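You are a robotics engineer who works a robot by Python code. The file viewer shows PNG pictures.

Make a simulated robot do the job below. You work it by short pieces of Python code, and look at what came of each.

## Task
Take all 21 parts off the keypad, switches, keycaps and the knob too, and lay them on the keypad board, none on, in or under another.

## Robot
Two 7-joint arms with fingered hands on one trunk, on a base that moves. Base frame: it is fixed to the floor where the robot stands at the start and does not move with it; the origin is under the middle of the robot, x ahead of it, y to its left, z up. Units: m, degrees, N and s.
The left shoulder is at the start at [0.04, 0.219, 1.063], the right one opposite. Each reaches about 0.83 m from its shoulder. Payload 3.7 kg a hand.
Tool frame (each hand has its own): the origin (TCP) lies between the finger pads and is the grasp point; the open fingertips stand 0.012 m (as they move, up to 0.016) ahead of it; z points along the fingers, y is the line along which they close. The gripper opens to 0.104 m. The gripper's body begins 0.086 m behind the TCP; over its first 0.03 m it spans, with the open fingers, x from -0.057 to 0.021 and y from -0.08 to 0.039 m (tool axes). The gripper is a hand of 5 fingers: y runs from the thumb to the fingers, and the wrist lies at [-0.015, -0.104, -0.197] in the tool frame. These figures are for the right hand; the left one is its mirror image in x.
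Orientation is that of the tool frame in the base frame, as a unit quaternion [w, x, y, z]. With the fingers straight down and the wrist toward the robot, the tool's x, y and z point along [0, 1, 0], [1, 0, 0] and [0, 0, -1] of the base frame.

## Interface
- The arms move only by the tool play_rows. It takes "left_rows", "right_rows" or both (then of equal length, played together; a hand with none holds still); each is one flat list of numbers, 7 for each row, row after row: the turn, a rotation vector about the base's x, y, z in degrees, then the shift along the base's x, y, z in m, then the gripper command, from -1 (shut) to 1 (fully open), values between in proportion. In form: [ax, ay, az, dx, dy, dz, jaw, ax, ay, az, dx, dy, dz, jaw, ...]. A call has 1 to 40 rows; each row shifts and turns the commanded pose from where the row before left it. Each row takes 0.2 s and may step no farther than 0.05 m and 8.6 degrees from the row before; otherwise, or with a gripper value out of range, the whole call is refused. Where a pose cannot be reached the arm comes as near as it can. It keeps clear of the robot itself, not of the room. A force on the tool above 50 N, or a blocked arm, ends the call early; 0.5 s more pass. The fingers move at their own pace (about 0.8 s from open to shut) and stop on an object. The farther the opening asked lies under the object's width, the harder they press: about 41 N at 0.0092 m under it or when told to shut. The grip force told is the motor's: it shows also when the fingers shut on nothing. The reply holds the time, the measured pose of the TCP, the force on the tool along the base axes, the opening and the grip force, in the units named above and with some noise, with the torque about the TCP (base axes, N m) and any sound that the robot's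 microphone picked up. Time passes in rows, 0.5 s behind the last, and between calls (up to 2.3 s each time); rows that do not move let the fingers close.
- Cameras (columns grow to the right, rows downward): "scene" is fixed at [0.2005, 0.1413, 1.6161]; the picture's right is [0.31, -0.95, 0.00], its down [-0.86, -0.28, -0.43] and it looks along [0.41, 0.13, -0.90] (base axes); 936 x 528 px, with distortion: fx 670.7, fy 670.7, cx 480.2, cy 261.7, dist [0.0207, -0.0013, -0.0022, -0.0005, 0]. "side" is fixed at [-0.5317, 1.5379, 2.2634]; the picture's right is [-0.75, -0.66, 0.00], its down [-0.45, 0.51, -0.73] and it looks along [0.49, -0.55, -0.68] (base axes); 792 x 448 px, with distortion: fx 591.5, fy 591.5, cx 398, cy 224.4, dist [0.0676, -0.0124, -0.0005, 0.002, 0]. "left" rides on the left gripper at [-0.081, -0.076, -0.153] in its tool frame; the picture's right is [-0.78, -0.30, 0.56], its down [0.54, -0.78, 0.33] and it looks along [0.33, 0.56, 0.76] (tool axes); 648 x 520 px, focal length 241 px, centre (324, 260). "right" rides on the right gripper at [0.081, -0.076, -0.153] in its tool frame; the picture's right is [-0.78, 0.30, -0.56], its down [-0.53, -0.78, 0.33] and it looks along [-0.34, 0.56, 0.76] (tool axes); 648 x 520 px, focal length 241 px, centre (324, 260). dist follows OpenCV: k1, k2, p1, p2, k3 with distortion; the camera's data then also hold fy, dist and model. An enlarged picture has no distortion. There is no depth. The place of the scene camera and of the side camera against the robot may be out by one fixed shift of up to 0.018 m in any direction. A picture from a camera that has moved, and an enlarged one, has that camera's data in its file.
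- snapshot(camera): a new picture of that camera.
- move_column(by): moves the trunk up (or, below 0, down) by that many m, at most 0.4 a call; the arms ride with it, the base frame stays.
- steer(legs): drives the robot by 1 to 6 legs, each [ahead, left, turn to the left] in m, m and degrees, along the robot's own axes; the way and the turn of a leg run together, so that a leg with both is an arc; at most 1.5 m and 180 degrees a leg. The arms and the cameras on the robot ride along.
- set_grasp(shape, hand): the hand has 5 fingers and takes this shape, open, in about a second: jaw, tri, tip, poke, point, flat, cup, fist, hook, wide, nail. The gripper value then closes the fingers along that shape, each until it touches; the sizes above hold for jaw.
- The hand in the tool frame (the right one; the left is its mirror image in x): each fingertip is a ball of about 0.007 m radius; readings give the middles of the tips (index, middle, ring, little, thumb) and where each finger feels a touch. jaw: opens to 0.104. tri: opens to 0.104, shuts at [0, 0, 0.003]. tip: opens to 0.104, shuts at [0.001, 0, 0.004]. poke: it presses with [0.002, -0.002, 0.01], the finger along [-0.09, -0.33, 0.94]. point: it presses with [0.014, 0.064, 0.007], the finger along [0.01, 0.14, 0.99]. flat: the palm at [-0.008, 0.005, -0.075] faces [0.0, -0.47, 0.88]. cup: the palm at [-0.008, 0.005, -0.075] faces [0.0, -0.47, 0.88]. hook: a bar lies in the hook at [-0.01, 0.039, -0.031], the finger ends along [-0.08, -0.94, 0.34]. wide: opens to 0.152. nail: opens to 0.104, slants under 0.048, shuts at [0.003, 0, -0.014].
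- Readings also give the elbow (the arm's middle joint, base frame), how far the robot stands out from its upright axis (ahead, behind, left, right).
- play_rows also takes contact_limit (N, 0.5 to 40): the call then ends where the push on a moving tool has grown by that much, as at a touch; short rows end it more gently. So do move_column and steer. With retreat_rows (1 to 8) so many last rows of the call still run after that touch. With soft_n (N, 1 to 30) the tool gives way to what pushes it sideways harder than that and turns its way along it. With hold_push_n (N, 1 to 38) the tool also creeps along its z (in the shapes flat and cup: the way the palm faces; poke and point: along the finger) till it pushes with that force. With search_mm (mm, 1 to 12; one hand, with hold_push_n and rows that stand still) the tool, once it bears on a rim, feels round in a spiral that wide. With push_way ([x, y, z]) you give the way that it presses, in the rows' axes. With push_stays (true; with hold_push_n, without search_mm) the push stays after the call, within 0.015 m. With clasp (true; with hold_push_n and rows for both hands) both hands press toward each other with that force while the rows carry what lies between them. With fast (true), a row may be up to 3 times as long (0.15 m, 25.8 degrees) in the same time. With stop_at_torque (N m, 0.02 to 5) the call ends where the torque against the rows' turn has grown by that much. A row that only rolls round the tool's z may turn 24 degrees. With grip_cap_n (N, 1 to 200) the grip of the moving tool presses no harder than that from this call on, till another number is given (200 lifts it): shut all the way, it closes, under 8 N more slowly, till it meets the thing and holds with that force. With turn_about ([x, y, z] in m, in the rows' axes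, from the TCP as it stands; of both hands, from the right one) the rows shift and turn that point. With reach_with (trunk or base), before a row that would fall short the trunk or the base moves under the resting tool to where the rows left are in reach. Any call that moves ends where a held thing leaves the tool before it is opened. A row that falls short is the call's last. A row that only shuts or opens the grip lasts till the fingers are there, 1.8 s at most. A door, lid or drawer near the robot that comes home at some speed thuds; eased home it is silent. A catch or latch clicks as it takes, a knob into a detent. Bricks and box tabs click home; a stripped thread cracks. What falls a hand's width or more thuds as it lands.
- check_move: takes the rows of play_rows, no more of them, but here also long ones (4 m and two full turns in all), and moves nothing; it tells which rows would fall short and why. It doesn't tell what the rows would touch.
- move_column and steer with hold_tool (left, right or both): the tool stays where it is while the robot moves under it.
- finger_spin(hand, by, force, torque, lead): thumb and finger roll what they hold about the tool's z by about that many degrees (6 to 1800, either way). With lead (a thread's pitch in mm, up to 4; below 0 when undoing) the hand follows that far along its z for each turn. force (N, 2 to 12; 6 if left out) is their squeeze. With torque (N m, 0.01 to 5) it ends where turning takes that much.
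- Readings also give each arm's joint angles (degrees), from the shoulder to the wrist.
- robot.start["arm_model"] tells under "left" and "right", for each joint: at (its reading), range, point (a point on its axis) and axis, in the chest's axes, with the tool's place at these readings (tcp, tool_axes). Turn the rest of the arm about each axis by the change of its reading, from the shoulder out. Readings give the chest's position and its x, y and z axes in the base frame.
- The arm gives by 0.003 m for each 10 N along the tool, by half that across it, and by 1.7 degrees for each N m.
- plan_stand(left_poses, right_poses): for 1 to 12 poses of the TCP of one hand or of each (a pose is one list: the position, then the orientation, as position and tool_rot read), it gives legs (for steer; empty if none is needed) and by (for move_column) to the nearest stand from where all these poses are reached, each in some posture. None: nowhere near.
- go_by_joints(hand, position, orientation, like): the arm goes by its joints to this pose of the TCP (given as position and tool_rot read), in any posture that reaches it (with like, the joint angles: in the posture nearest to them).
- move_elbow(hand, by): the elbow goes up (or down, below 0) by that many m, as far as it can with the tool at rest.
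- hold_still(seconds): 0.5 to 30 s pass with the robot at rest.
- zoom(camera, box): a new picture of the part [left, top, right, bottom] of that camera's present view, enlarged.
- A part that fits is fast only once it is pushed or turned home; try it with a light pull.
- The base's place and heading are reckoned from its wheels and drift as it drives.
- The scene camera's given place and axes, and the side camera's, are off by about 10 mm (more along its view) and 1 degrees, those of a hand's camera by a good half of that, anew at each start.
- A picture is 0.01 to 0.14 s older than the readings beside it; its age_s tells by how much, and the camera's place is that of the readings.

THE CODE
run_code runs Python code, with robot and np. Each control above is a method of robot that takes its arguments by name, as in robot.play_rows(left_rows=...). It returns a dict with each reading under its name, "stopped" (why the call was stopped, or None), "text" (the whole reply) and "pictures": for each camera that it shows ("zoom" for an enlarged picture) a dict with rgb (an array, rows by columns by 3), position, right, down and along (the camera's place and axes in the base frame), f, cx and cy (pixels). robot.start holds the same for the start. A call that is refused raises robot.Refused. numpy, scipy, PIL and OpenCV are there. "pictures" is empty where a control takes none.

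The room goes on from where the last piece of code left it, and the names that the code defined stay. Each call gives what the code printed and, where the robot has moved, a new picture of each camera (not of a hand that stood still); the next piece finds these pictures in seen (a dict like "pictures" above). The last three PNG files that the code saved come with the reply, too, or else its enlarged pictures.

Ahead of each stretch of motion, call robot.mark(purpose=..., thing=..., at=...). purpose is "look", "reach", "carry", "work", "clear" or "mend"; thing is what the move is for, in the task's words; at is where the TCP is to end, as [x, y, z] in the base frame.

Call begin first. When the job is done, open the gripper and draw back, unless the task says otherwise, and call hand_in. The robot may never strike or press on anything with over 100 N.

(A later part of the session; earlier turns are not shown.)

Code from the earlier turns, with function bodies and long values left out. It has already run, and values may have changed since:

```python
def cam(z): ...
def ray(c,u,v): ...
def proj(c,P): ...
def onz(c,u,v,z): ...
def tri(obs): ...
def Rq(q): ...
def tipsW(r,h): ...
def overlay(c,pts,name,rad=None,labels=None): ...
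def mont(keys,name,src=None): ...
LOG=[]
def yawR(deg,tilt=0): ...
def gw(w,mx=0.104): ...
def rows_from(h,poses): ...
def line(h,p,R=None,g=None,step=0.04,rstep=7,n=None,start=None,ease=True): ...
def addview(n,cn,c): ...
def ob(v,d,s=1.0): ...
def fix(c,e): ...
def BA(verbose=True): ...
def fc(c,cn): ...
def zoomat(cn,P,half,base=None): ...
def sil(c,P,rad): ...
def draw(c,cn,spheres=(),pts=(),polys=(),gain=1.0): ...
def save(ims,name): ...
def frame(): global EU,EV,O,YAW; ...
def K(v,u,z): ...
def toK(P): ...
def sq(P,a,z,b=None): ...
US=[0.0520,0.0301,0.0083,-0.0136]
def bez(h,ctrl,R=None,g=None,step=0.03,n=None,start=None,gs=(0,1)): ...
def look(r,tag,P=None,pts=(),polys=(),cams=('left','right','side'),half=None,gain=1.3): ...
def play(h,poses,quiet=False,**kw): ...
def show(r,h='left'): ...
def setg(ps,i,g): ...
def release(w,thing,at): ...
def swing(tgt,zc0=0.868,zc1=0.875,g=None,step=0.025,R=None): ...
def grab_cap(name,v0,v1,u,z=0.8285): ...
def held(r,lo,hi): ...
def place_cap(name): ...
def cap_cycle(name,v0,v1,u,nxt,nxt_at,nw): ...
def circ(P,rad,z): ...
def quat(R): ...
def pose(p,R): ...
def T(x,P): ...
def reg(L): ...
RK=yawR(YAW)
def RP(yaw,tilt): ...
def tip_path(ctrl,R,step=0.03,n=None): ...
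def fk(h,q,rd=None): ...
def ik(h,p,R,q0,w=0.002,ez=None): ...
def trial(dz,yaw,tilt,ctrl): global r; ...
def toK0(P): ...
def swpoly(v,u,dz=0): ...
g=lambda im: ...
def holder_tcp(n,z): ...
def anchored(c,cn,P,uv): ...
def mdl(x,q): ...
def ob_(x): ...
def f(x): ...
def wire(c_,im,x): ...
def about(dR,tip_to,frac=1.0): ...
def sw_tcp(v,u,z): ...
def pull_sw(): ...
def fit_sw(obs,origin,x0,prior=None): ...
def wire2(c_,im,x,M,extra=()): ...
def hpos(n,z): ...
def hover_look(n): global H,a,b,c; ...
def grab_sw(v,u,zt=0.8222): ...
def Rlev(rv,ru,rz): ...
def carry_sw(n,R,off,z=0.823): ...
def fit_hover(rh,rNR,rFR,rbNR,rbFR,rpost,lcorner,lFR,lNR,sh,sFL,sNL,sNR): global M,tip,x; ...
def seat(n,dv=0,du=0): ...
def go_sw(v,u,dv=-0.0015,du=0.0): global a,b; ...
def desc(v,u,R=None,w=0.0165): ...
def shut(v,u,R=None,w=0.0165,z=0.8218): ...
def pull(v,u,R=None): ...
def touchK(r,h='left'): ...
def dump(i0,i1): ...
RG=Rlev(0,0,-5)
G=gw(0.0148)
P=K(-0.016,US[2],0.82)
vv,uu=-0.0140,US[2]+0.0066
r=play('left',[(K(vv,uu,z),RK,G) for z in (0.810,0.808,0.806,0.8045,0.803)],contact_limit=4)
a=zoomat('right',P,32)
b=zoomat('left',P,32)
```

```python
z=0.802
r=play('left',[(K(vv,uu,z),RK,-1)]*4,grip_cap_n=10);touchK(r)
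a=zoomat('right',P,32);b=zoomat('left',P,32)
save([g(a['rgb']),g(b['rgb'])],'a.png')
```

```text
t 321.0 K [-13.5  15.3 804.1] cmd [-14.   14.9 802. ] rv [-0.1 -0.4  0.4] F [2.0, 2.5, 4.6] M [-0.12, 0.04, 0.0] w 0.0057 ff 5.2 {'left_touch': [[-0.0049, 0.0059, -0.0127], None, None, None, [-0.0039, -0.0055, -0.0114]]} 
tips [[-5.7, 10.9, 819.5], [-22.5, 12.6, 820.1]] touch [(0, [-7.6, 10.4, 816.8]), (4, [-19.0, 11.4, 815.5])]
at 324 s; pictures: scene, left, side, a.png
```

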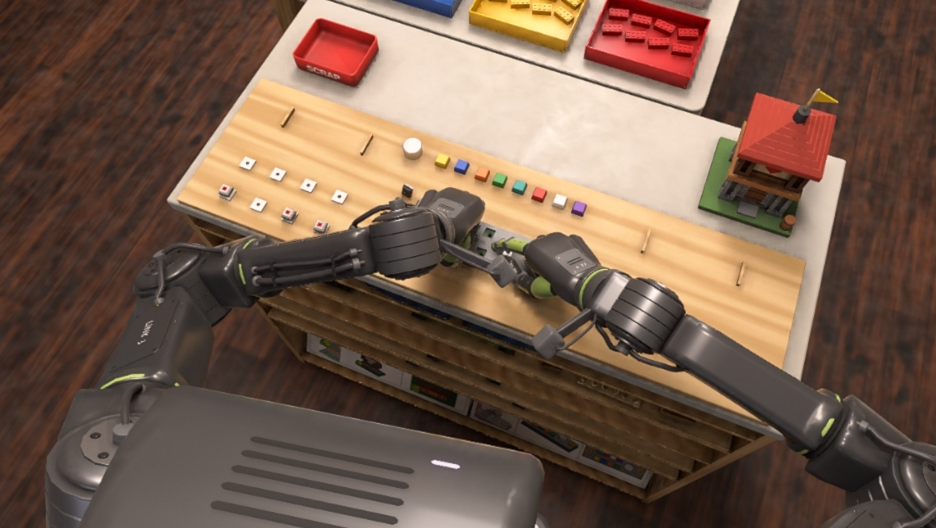

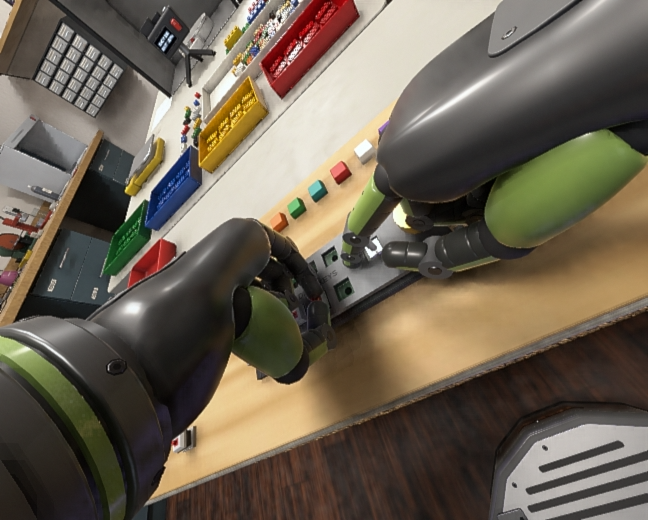

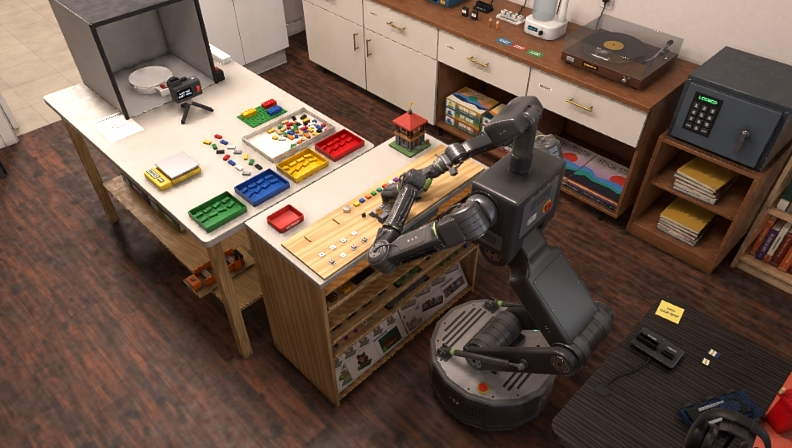

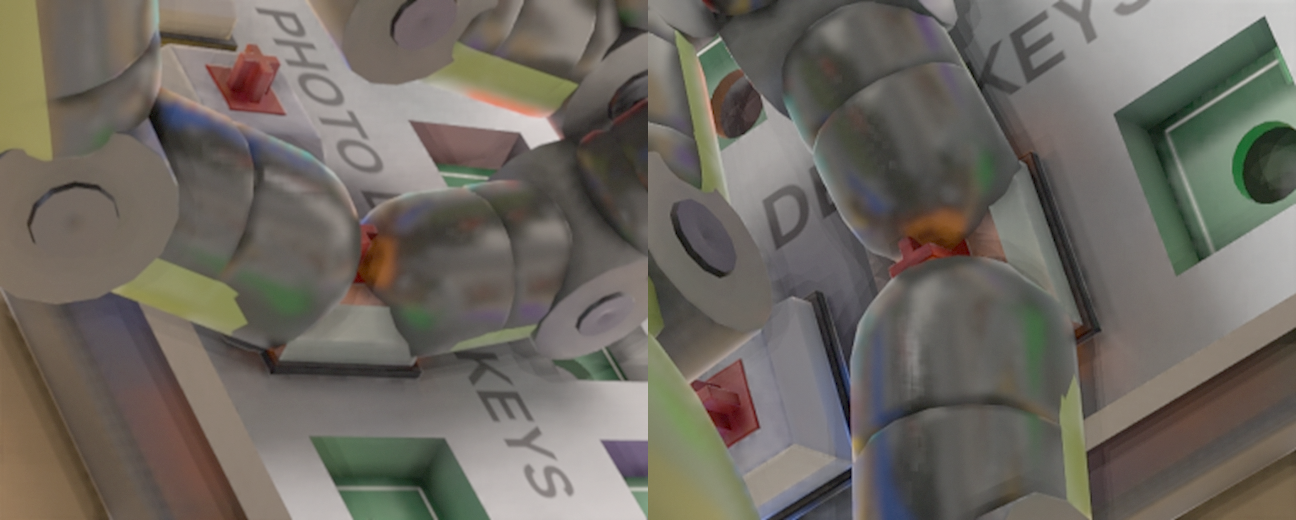

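```python
robot.mark(purpose='work',thing='switch',at=list(K(vv,uu,0.82)))
r=play('left',[(K(vv,uu,z),RK,-1) for z in (0.804,0.8055,0.807,0.808)]);touchK(r)
a=zoomat('right',P,32);b=zoomat('left',P,32)
save([g(a['rgb']),g(b['rgb'])],'a.png')
```

```text
t 326.0 K [-12.9  13.2 807.4] cmd [-14.   14.9 808. ] rv [-0.  -0.2  0.1] F [1.9, 0.2, -2.4] M [0.03, 0.04, -0.01] w 0.0008 ff 5.1 {} 
tips [[-5.5, 9.1, 820.5], [-21.6, 10.8, 821.5]] touch []
at 329 s; pictures: scene, left, side, a.png
```

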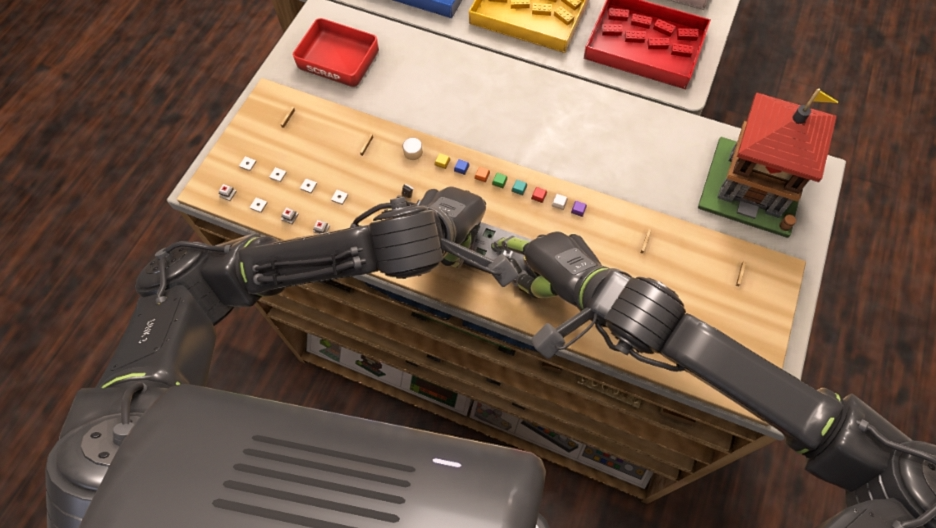

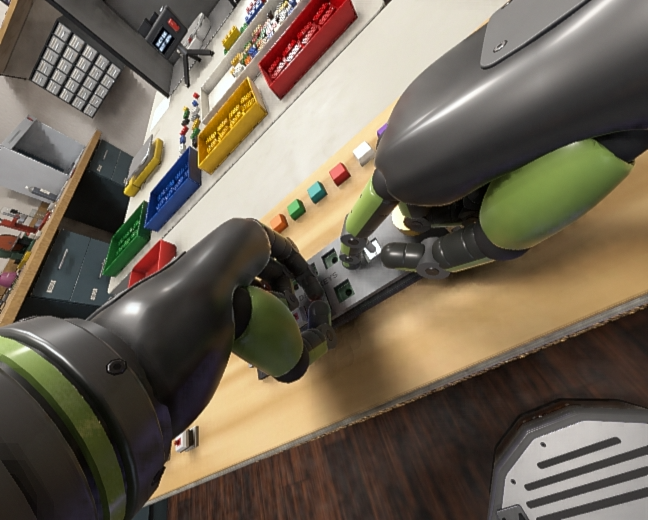

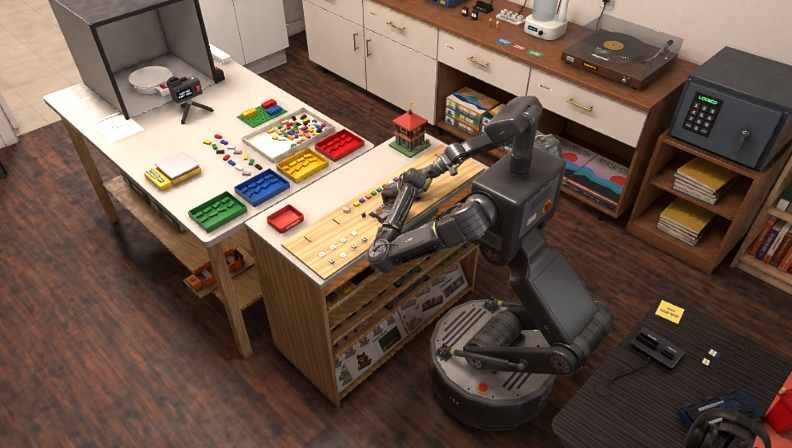

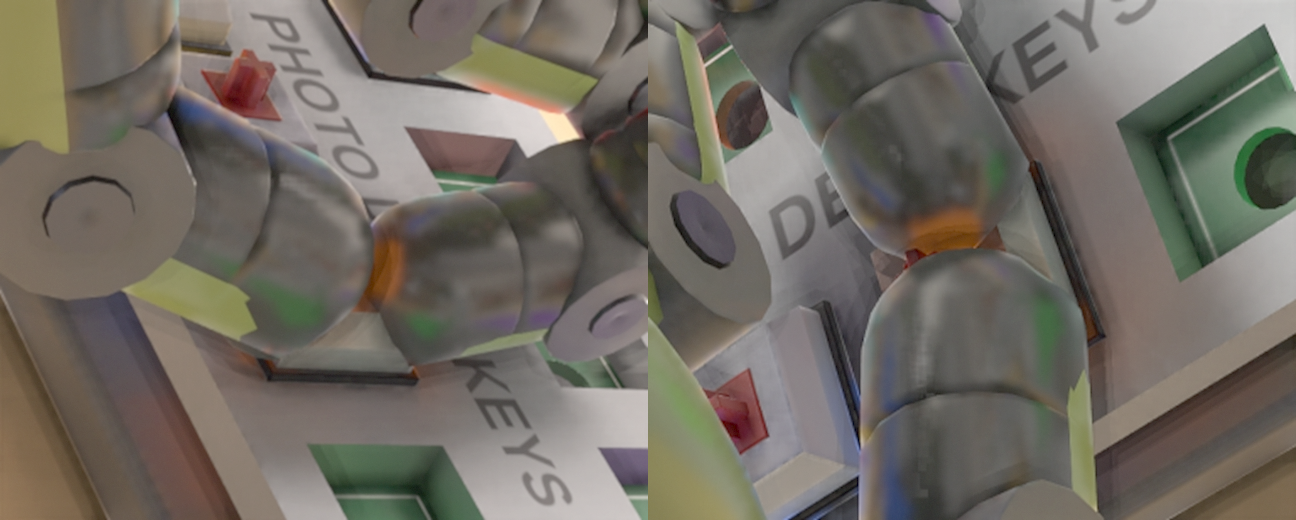

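```python
vv,uu=-0.0135,US[2]+0.006
r=play('left',[(K(vv,uu,z),RK,-1) for z in (0.8095,0.811,0.8125,0.814)]);touchK(r)
a=zoomat('right',P,32,base=r['pictures'].get('right'))
save([g(a['rgb'])],'a.png')
```

```text
t 333.3 K [-14.2  13.9 814. ] cmd [-13.5  14.3 814. ] rv [-0.2 -0.2  0.1] F [-0.4, 0.1, 1.9] M [-0.01, 0.0, -0.03] w 0.0 ff 9.5 {'heard': 'pop'} 
tips [[-11.2, 10.3, 829.3], [-19.3, 12.6, 830.4]] touch []
at 333 s; pictures: scene, left, side, a.png
```

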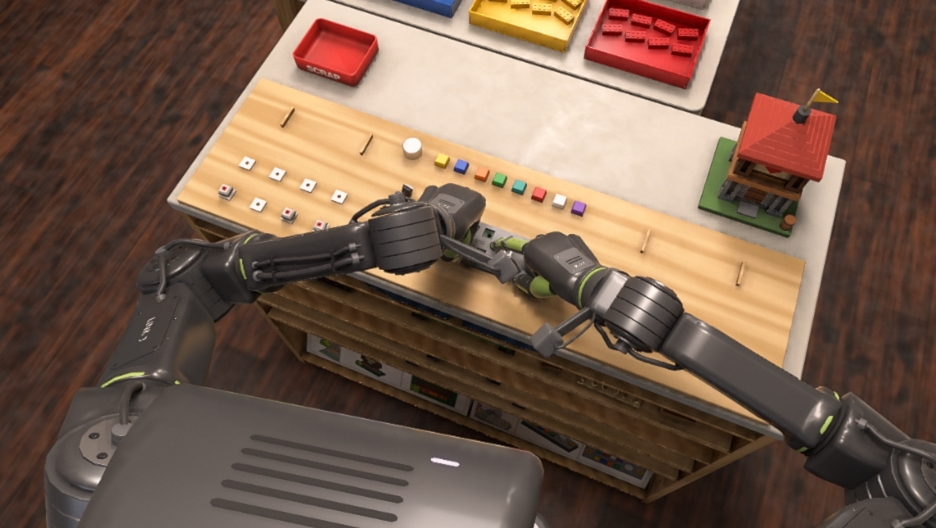

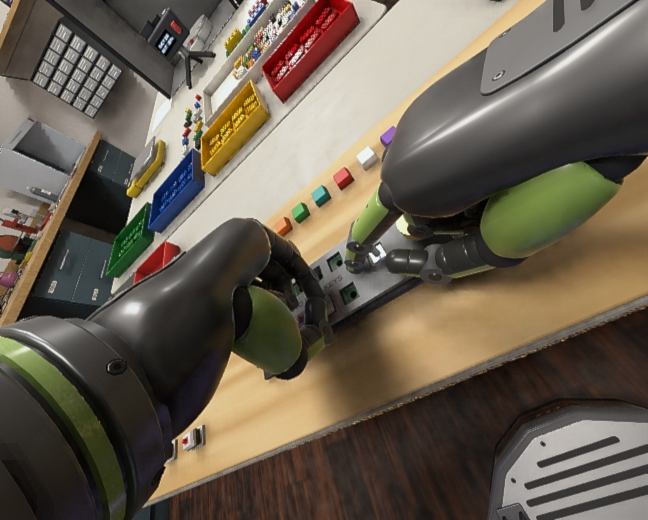

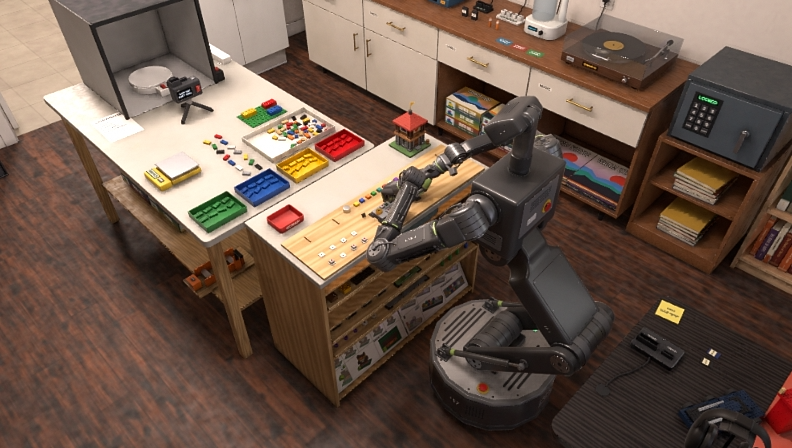

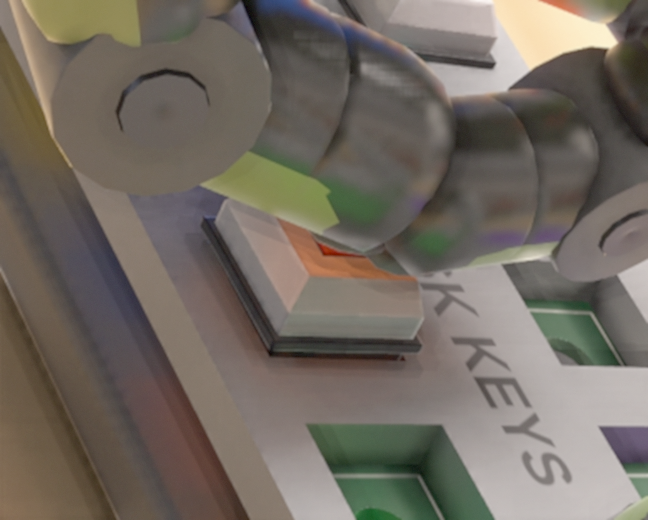

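```python
vv,uu=-0.0142,US[2]+0.0062
robot.mark(purpose='reach',thing='switch',at=list(K(vv,uu,0.805)))
G=gw(0.0158)
r=play('left',[(K(vv,uu,0.8145),RK,G),(K(vv,uu,0.813),RK,G)]+[(K(vv,uu,z),RK,G) for z in (0.810,0.8075,0.8055,0.804,0.803)]);touchK(r)
ok=r['left_position'][2]<0.8065 and not r.get('heard')
if ok:
    z=0.803
    r=play('left',[(K(vv,uu,z),RK,-1)]*3,grip_cap_n=2.5);touchK(r)
P=K(-0.016,US[2],0.82)
a=zoomat('right',P,32,base=r['pictures'].get('right'))
save([g(a['rgb'])],'a.png')
```

```text
t 335.8 K [-14.   14.  804.5] cmd [-14.2  14.5 803. ] rv [-0.1 -0.4  0.1] F [0.5, 0.8, 4.4] M [-0.01, -0.03, -0.02] w 0.0162 ff 0.0 {'left_touch': [[-0.0057, 0.014, -0.0077], None, None, None, [-0.0006, -0.0114, -0.0075]]} 
tips [[0.7, 10.5, 817.6], [-29.0, 11.3, 819.1]] touch [(0, [-0.0, 8.4, 812.3]), (4, [-25.5, 13.4, 811.9])]
t 336.9 K [-13.6  14.6 803.7] cmd [-14.2  14.5 803. ] rv [-0.2 -0.3  0.2] F [0.6, 0.6, 2.2] M [-0.01, 0.05, -0.01] w 0.0106 ff 2.3 {'left_touch': [[-0.0041, 0.0121, -0.0086], None, None, None, [0.0002, -0.0079, -0.0073]]} 
tips [[-2.5, 11.2, 818.8], [-26.2, 12.6, 819.6]] touch [(0, [-1.6, 10.5, 812.4]), (4, [-21.6, 14.8, 811.0])]
at 337 s; pictures: scene, left, side, a.png
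```

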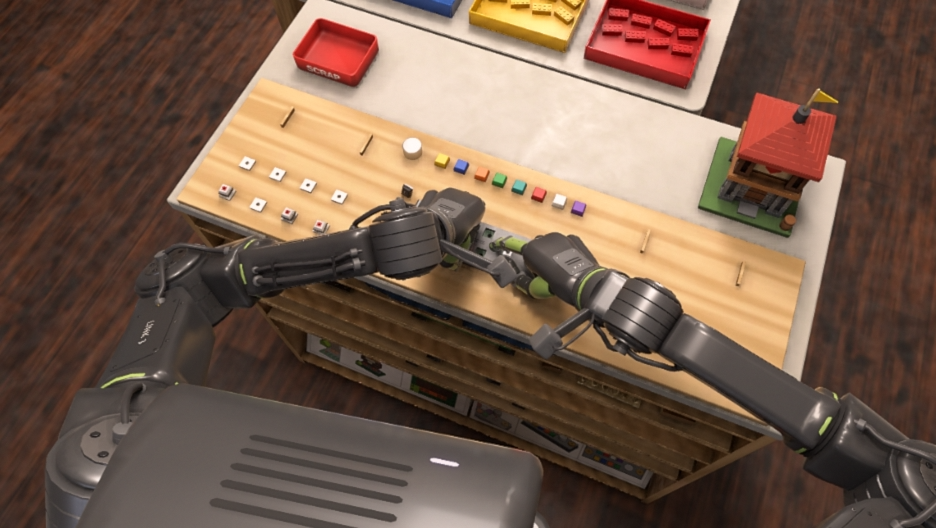

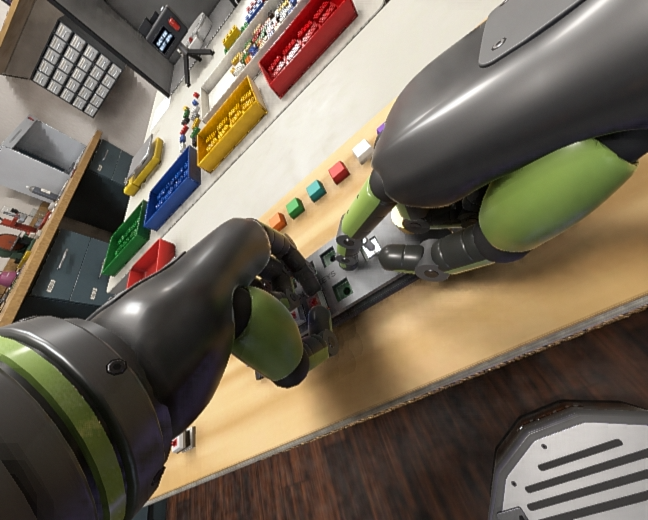

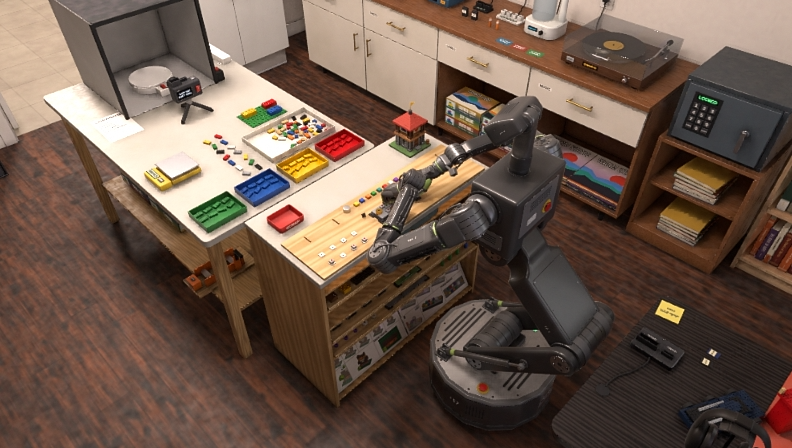

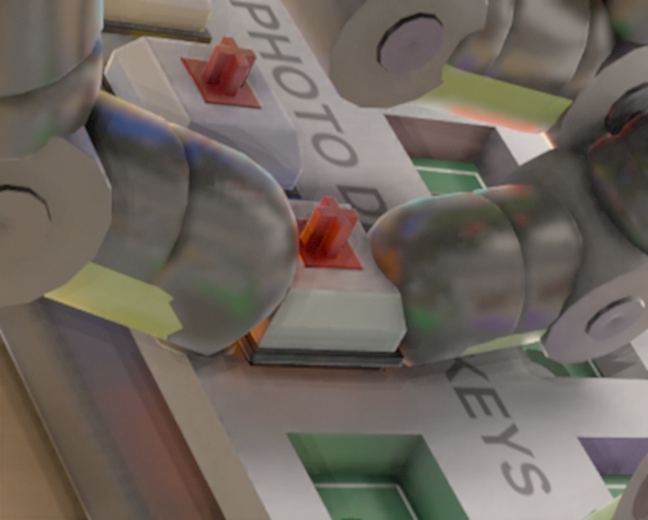

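```python
robot.mark(purpose='work',thing='switch',at=list(K(vv,uu,0.82)))
r=play('left',[(K(vv,uu,z),RK,-1) for z in (0.803,0.8045,0.806,0.8075,0.809,0.811)],grip_cap_n=3);touchK(r)
a=zoomat('right',P,32,base=r['pictures'].get('right'))
save([g(a['rgb'])],'a.png')
```

```text
t 338.7 K [-13.1  13.3 811. ] cmd [-14.2  14.5 811. ] rv [-0.1 -0.2  0. ] F [2.3, 0.3, 1.4] M [0.01, 0.01, 0.03] w 0.0018 ff 0.2 {'left_touch': [[-0.0039, 0.0053, -0.012], None, None, None, [-0.002, -0.0055, -0.0121]]} 
tips [[-5.3, 9.0, 824.2], [-21.7, 10.8, 825.8]] touch [(0, [-7.9, 9.4, 823.0]), (4, [-18.7, 11.3, 823.1])]
at 339 s; pictures: scene, left, side, a.png
```

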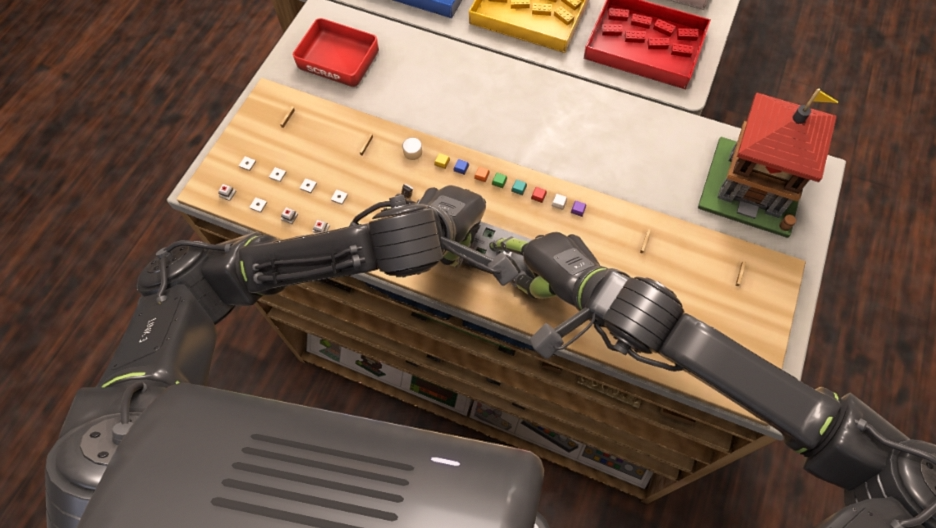

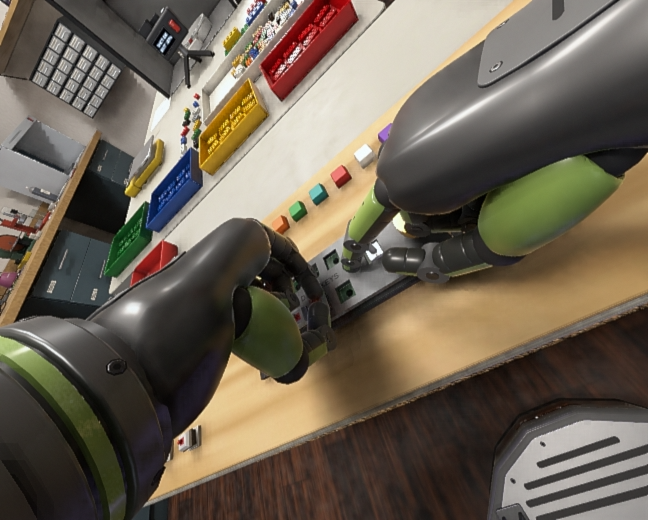

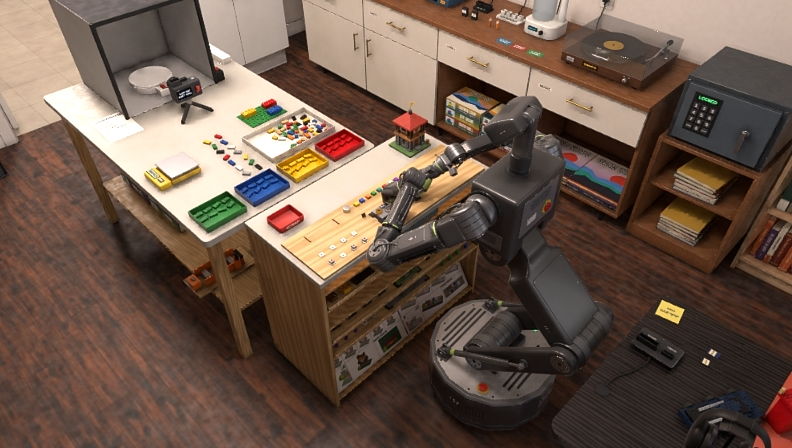

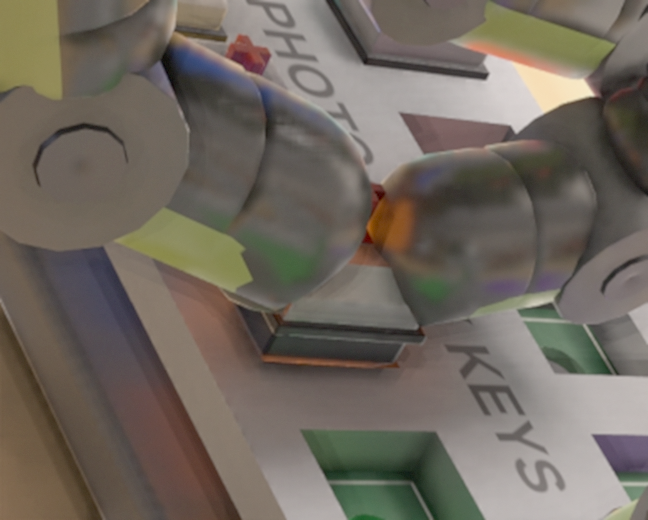

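```python
vv,uu=-0.0128,US[2]+0.0055
r=play('left',[(K(vv,uu,z),RK,-1) for z in (0.812,0.814,0.8165)]);touchK(r)
a=zoomat('right',P,32,base=r['pictures'].get('right'))
save([g(a['rgb'])],'a.png')
```

```text
t 339.8 K [-13.3  13.5 815.4] cmd [-12.8  13.8 816.5] rv [-0.1 -0.1  0.2] F [-0.6, 0.1, 0.1] M [0.0, 0.02, 0.03] w 0.0001 ff 2.8 {} 
tips [[-9.2, 9.1, 829.5], [-19.6, 10.7, 829.9]] touch []
at 341 s; pictures: scene, left, side, a.png
```

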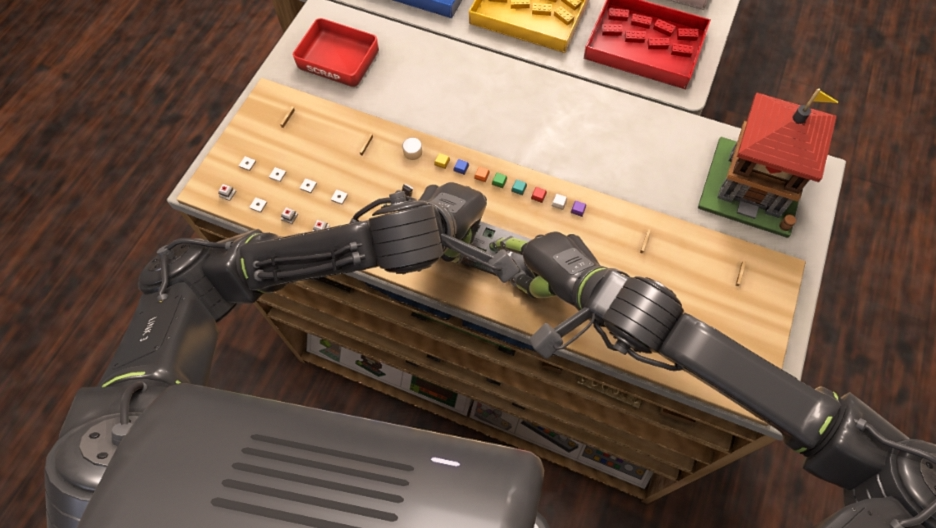

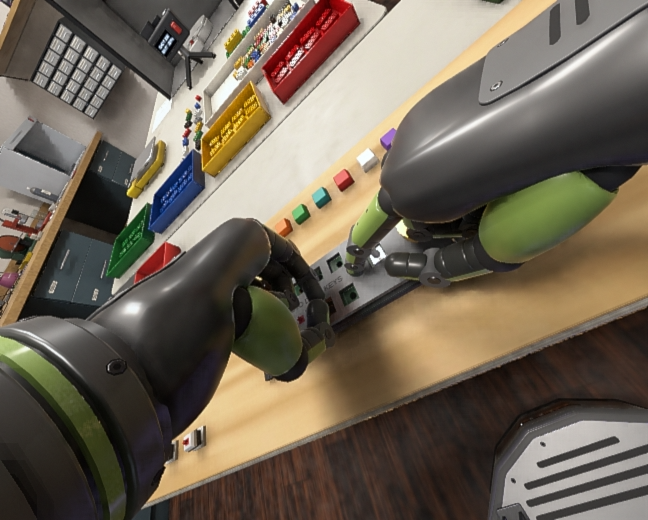

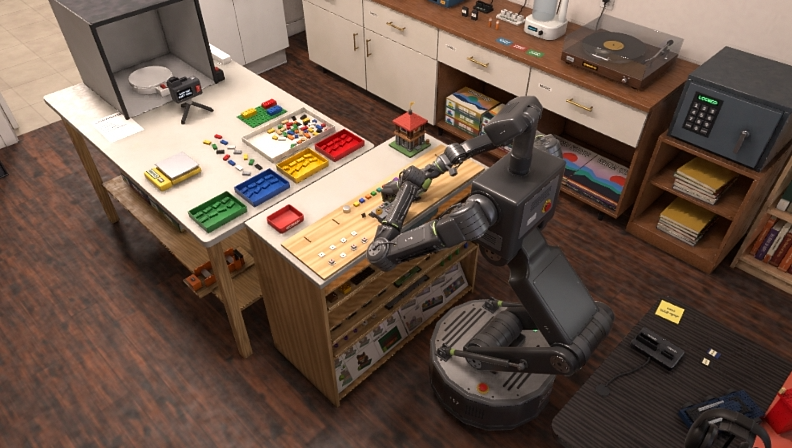

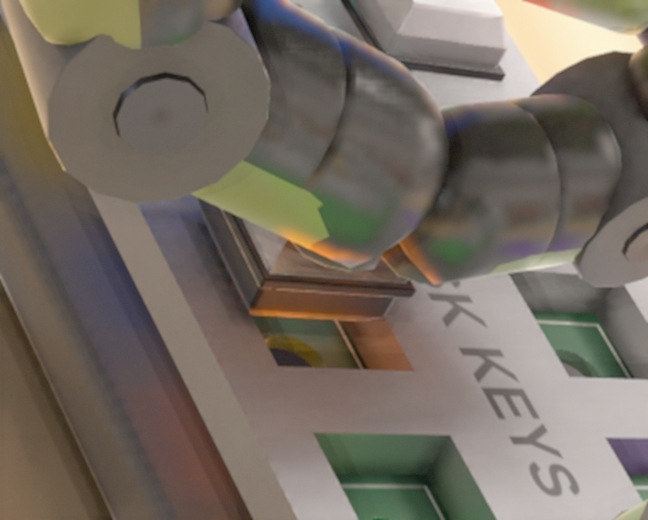

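```python
P=K(-0.016,US[2]+0.004,0.82)
a=zoomat('right',P,26);b=zoomat('left',P,30)
save([g(a['rgb']),g(b['rgb'])],'a.png')
```

```text
at 345 s; pictures: a.png
```

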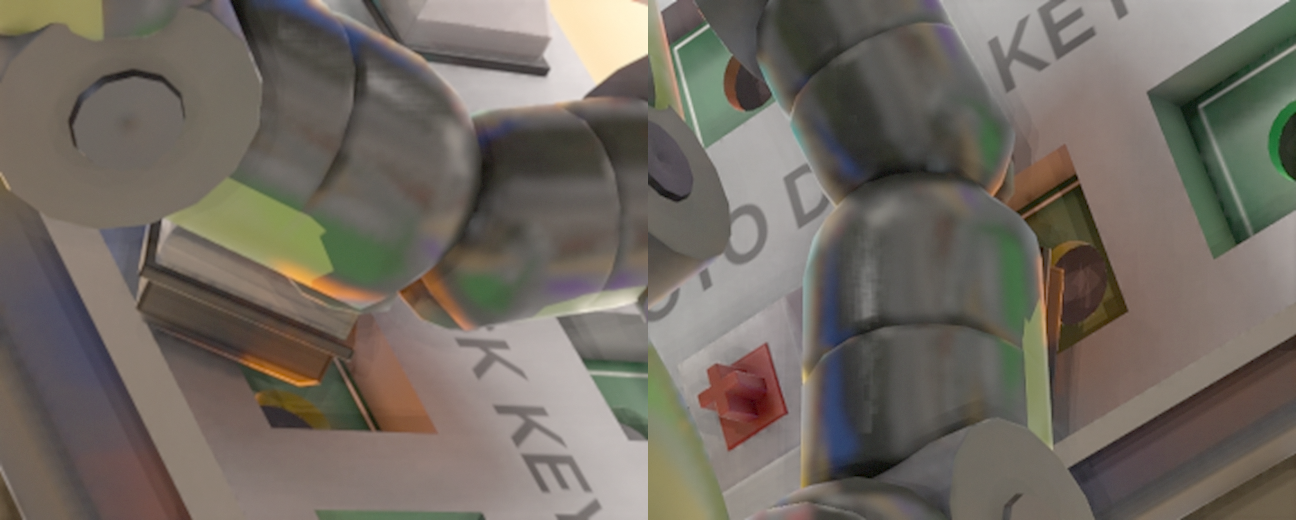

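```python
robot.mark(purpose='mend',thing='switch',at=list(K(-0.018,0.02,0.822)))
G=gw(0.022)
r=play('left',[(K(vv,uu,0.819),RK,-1),(K(vv,uu,0.8235),RK,-1),(K(vv,uu,0.826),RK,G),(K(vv,uu,0.826),RK,G)]);touchK(r)
P=K(-0.018,US[2]+0.004,0.82)
a=zoomat('right',P,28);b=zoomat('left',P,30)
save([g(a['rgb']),g(b['rgb'])],'a.png')
dump(4,30)
```

```text
t 345.7 K [-13.3  13.7 815.6] cmd [-13.3  13.7 815.6] rv [-0.1 -0.1  0.2] F [0.5, -0.3, 0.9] M [0.03, -0.03, 0.01] w 0.0001 ff 3.0 {} STOP stopped in row 1 (left hand): the held thing left the tool; the commanded pose is now the measured one
tips [[-9.2, 9.3, 829.7], [-19.6, 10.9, 830.1]] touch []
4 9.2 [-18.0, 50.9, 837.8] [-0.0, 0.0, 0.0] F [-0.4, -0.6, 0.8] w 15.7 ff 18.1 I [-1.0, 13.0, 2.2] T [-0.9, -12.4, 2.2] 0:[-0.6, 9.4, 4.6] 4:[-1.0, -6.9, 2.9] pop
5 11.7 [108.6, 101.4, 808.0] [0.0, 0.0, 0.0] F [-0.7, -0.5, 1.0] w 15.7 ff 18.6 I [-1.0, 13.0, 2.2] T [-0.9, -12.4, 2.2] 0:[-1.3, 9.4, 4.1] 4:[-1.4, -6.7, 3.0] 
6 13.2 [108.7, 100.1, 803.7] [-0.0, 0.0, 0.0] F [-0.5, -0.9, 1.1] w 15.7 ff 18.0 I [-1.0, 13.0, 2.2] T [-0.9, -12.4, 2.2] 0:[0.1, 8.7, 3.7] 4:[-0.4, -8.1, 2.6] 
7 14.5 [108.3, 100.1, 803.8] [-0.0, 0.0, -0.0] F [-0.1, -0.4, 1.7] w 23.3 ff 0.0 I [-0.3, 16.1, 3.0] T [-0.5, -17.5, 1.8] 0:[-3.1, 18.7, 12.0] 
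8 16.8 [-19.4, 30.3, 839.2] [0.0, 0.0, 0.0] F [0.4, -0.8, 0.6] w 17.4 ff 0.0 I [0.3, 16.9, 3.5] T [-0.1, -17.8, 3.1]  
9 17.9 [-18.5, 30.1, 829.2] [-0.0, 0.0, 0.0] F [-0.4, -1.1, 2.8] w 17.5 ff 0.1 I [-0.3, 15.5, 4.1] T [-0.1, -17.8, 3.1] 0:[-0.1, 20.6, 3.3] 
10 19.4 [-17.6, 29.3, 830.2] [0.0, 0.0, 0.0] F [-0.9, 1.9, 2.3] w 13.2 ff 17.9 I [-1.5, 13.2, 3.3] T [0.4, -12.4, 2.5] 0:[-1.1, 9.3, 4.2] 4:[-0.4, -7.8, 3.3] 
11 20.6 [-18.7, 31.4, 837.6] [0.0, 0.0, 0.0] F [-0.1, 0.3, 0.6] w 13.2 ff 18.3 I [-1.5, 13.2, 3.3] T [0.4, -12.4, 2.5] 0:[-2.0, 9.2, 3.6] 4:[-0.3, -7.7, 4.0] pop
12 22.8 [109.6, 70.2, 804.3] [-0.0, 0.0, 0.0] F [1.0, 0.1, -0.2] w 13.2 ff 17.9 I [-1.5, 13.2, 3.3] T [0.4, -12.4, 2.5] 0:[-0.5, 9.8, 4.1] 4:[0.5, -6.9, 3.7] 
13 24.0 [109.5, 70.4, 804.5] [-0.0, 0.0, 0.0] F [0.1, -0.3, 0.7] w 24.3 ff 0.1 I [-0.8, 18.6, 3.1] T [-0.2, -18.8, 2.8]  
14 26.0 [-20.5, 8.3, 841.4] [0.0, 0.0, 0.0] F [0.0, -0.6, 0.2] w 19.4 ff 0.2 I [0.2, 16.6, 4.6] T [-0.2, -18.8, 2.8]  
15 27.0 [-19.1, 8.2, 829.5] [-0.0, 0.0, -0.0] F [0.3, -0.4, 2.7] w 19.5 ff 0.2 I [0.2, 16.6, 4.6] T [-0.2, -18.8, 2.8] 0:[0.4, 20.5, 3.5] 
16 28.3 [-18.1, 9.6, 829.0] [0.0, 0.0, 0.0] F [0.8, 1.8, 3.2] w 14.6 ff 18.0 I [-2.9, 13.9, 4.3] T [-0.6, -11.4, 2.0] 0:[-2.9, 9.2, 5.0] 4:[-1.3, -7.1, 3.6] 
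17 29.6 [-18.0, 8.1, 837.9] [-0.0, -0.0, 0.0] F [-0.9, -0.6, 0.1] w 14.8 ff 18.3 I [-4.1, 13.4, 4.4] T [0.3, -11.6, 2.1] 0:[-1.9, 9.3, 3.0] 4:[-0.1, -7.0, 2.0] pop
18 31.8 [110.1, 40.9, 804.6] [-0.0, 0.0, 0.0] F [0.5, -0.3, 0.9] w 14.7 ff 18.0 I [-2.9, 12.7, 3.9] T [-2.5, -12.1, 1.7] 0:[-3.8, 9.1, 4.1] 4:[-3.0, -6.8, 3.8] 
19 32.9 [110.3, 40.8, 804.7] [-0.0, -0.0, 0.0] F [0.8, -0.2, -0.3] w 26.5 ff 0.0 I [-0.4, 18.8, 3.5] T [-0.1, -19.7, 1.5]  
20 34.9 [-18.6, -12.3, 839.9] [0.0, 0.0, 0.0] F [-0.6, -0.2, -0.7] w 19.7 ff 0.1 I [-0.1, 16.1, 4.3] T [0.4, -17.8, 3.2]  
21 35.9 [-17.9, -13.6, 829.2] [-0.0, 0.0, 0.0] F [-0.4, -0.6, 2.7] w 19.8 ff 0.1 I [-0.1, 16.1, 4.3] T [0.4, -17.8, 3.2] 0:[-0.1, 19.8, 2.8] 
22 37.2 [-17.9, -10.1, 829.6] [-0.0, -0.0, 1.0] F [2.4, 2.9, 3.0] w 17.7 ff 18.0 I [-5.9, 14.5, 3.3] T [-2.0, -12.9, 2.0] 0:[-6.0, 10.0, 5.7] 4:[-2.1, -6.4, 2.4] 
23 38.9 [-17.9, -13.5, 836.7] [-0.0, 0.0, 0.0] F [0.0, 0.6, -0.1] w 15.3 ff 17.8 I [-0.4, 13.6, 2.7] T [-3.0, -12.3, 2.0] 0:[-0.4, 8.5, 4.6] 4:[-2.3, -7.9, 3.1] pop
24 41.0 [109.6, 11.4, 803.5] [-0.0, 0.0, 0.0] F [-0.1, -0.3, 0.5] w 15.7 ff 18.7 I [-0.4, 13.6, 2.7] T [0.6, -12.7, 2.2] 0:[-0.7, 9.1, 3.8] 4:[0.1, -7.1, 3.7] 
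25 41.9 [109.7, 11.4, 803.4] [-0.0, 0.0, 0.0] F [-1.9, 0.4, 0.3] w 24.3 ff 0.1 I [-0.7, 17.0, 2.9] T [-0.1, -15.3, 2.6] 0:[-3.7, 18.4, 12.8] 
26 43.6 [13.9, 52.8, 840.1] [-0.0, 0.0, 0.0] F [0.1, 1.2, 0.3] w 20.5 ff 0.0 I [0.5, 17.8, 4.2] T [0.1, -19.1, 2.9]  
27 45.2 [13.3, 52.9, 827.8] [0.0, 0.0, 0.0] F [0.0, 0.3, -0.1] w 20.5 ff 0.1 I [0.5, 17.8, 4.2] T [0.1, -19.1, 2.9]  
28 46.6 [12.9, 51.2, 828.6] [0.0, 0.0, 0.0] F [0.0, 0.5, 1.0] w 16.6 ff 18.3 I [-0.6, 14.7, 2.7] T [0.0, -12.3, 1.9] 0:[-1.4, 9.9, 3.5] 4:[0.0, -6.7, 2.7] 
29 47.8 [14.2, 52.1, 837.4] [-0.0, 0.0, 0.0] F [-0.1, 0.3, -0.9] w 16.5 ff 18.9 I [-0.6, 14.7, 2.7] T [0.0, -12.3, 1.9] 0:[-1.5, 9.6, 3.7] 4:[-0.9, -7.3, 3.3] pop
at 348 s; pictures: scene, right, side, a.png
```

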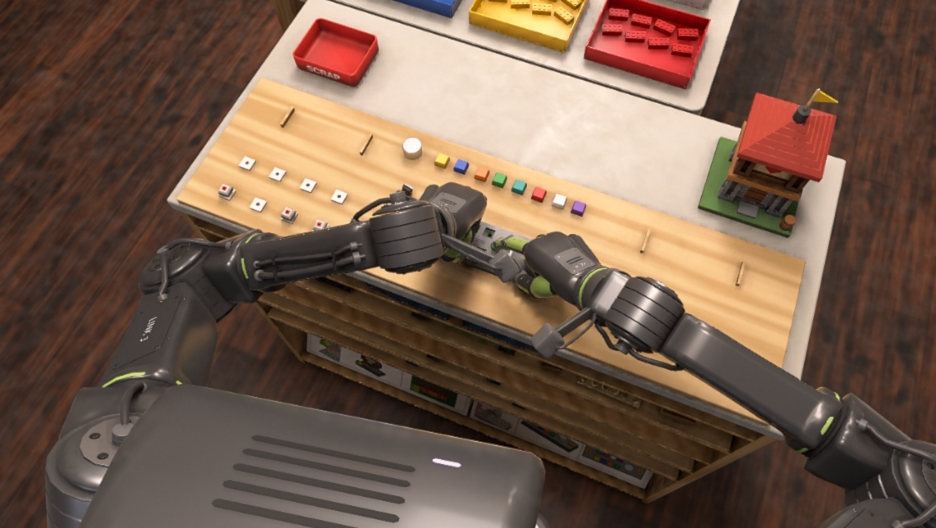

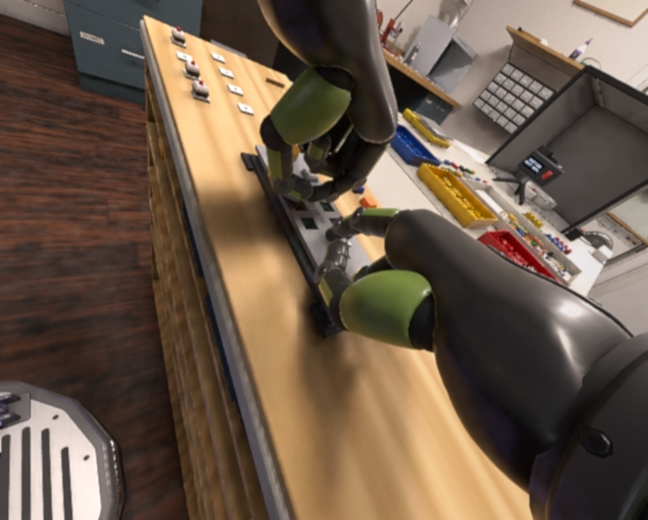

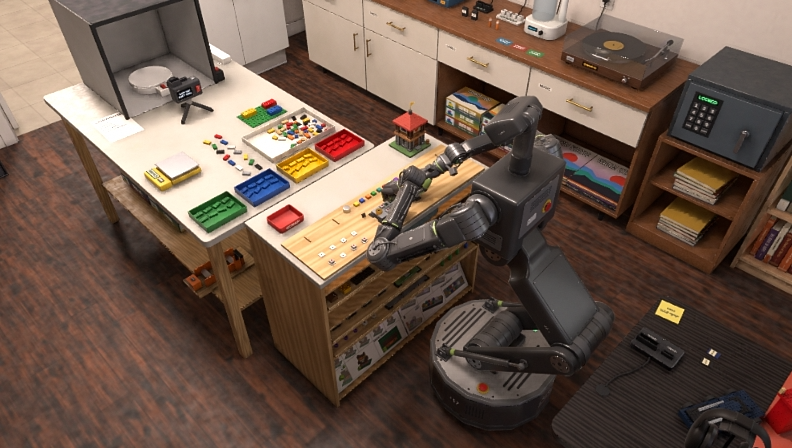

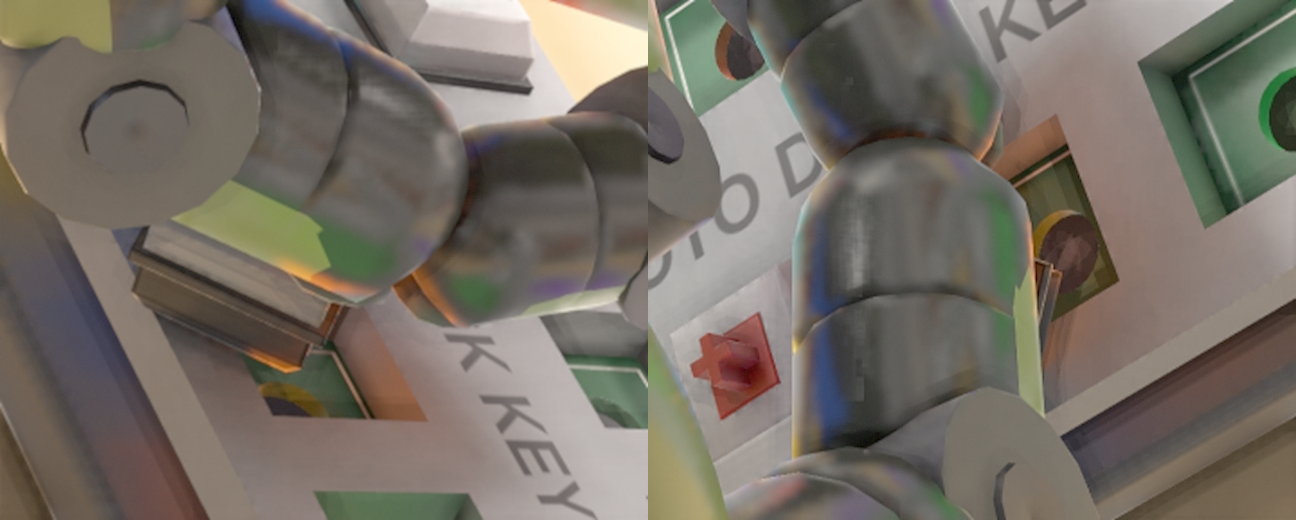

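```python
r=play('left',[(K(vv,uu,0.819),RK,-1),(K(vv,uu,0.8235),RK,-1),(K(vv,uu,0.826),RK,G),(K(vv,uu,0.826),RK,G)]);touchK(r)
P=K(-0.020,US[2]+0.004,0.82)
a=zoomat('right',P,28);b=zoomat('left',P,30)
save([g(a['rgb']),g(b['rgb'])],'a.png')
```

```text
t 353.0 K [-13.2  13.1 826.9] cmd [-12.8  13.8 826. ] rv [-0.1 -0.1  0.2] F [0.2, 0.8, -0.3] M [0.02, 0.02, -0.01] w 0.0212 ff 0.0 {} 
tips [[5.5, 11.7, 840.2], [-32.0, 10.5, 841.8]] touch []
at 356 s; pictures: scene, left, side, a.png
```

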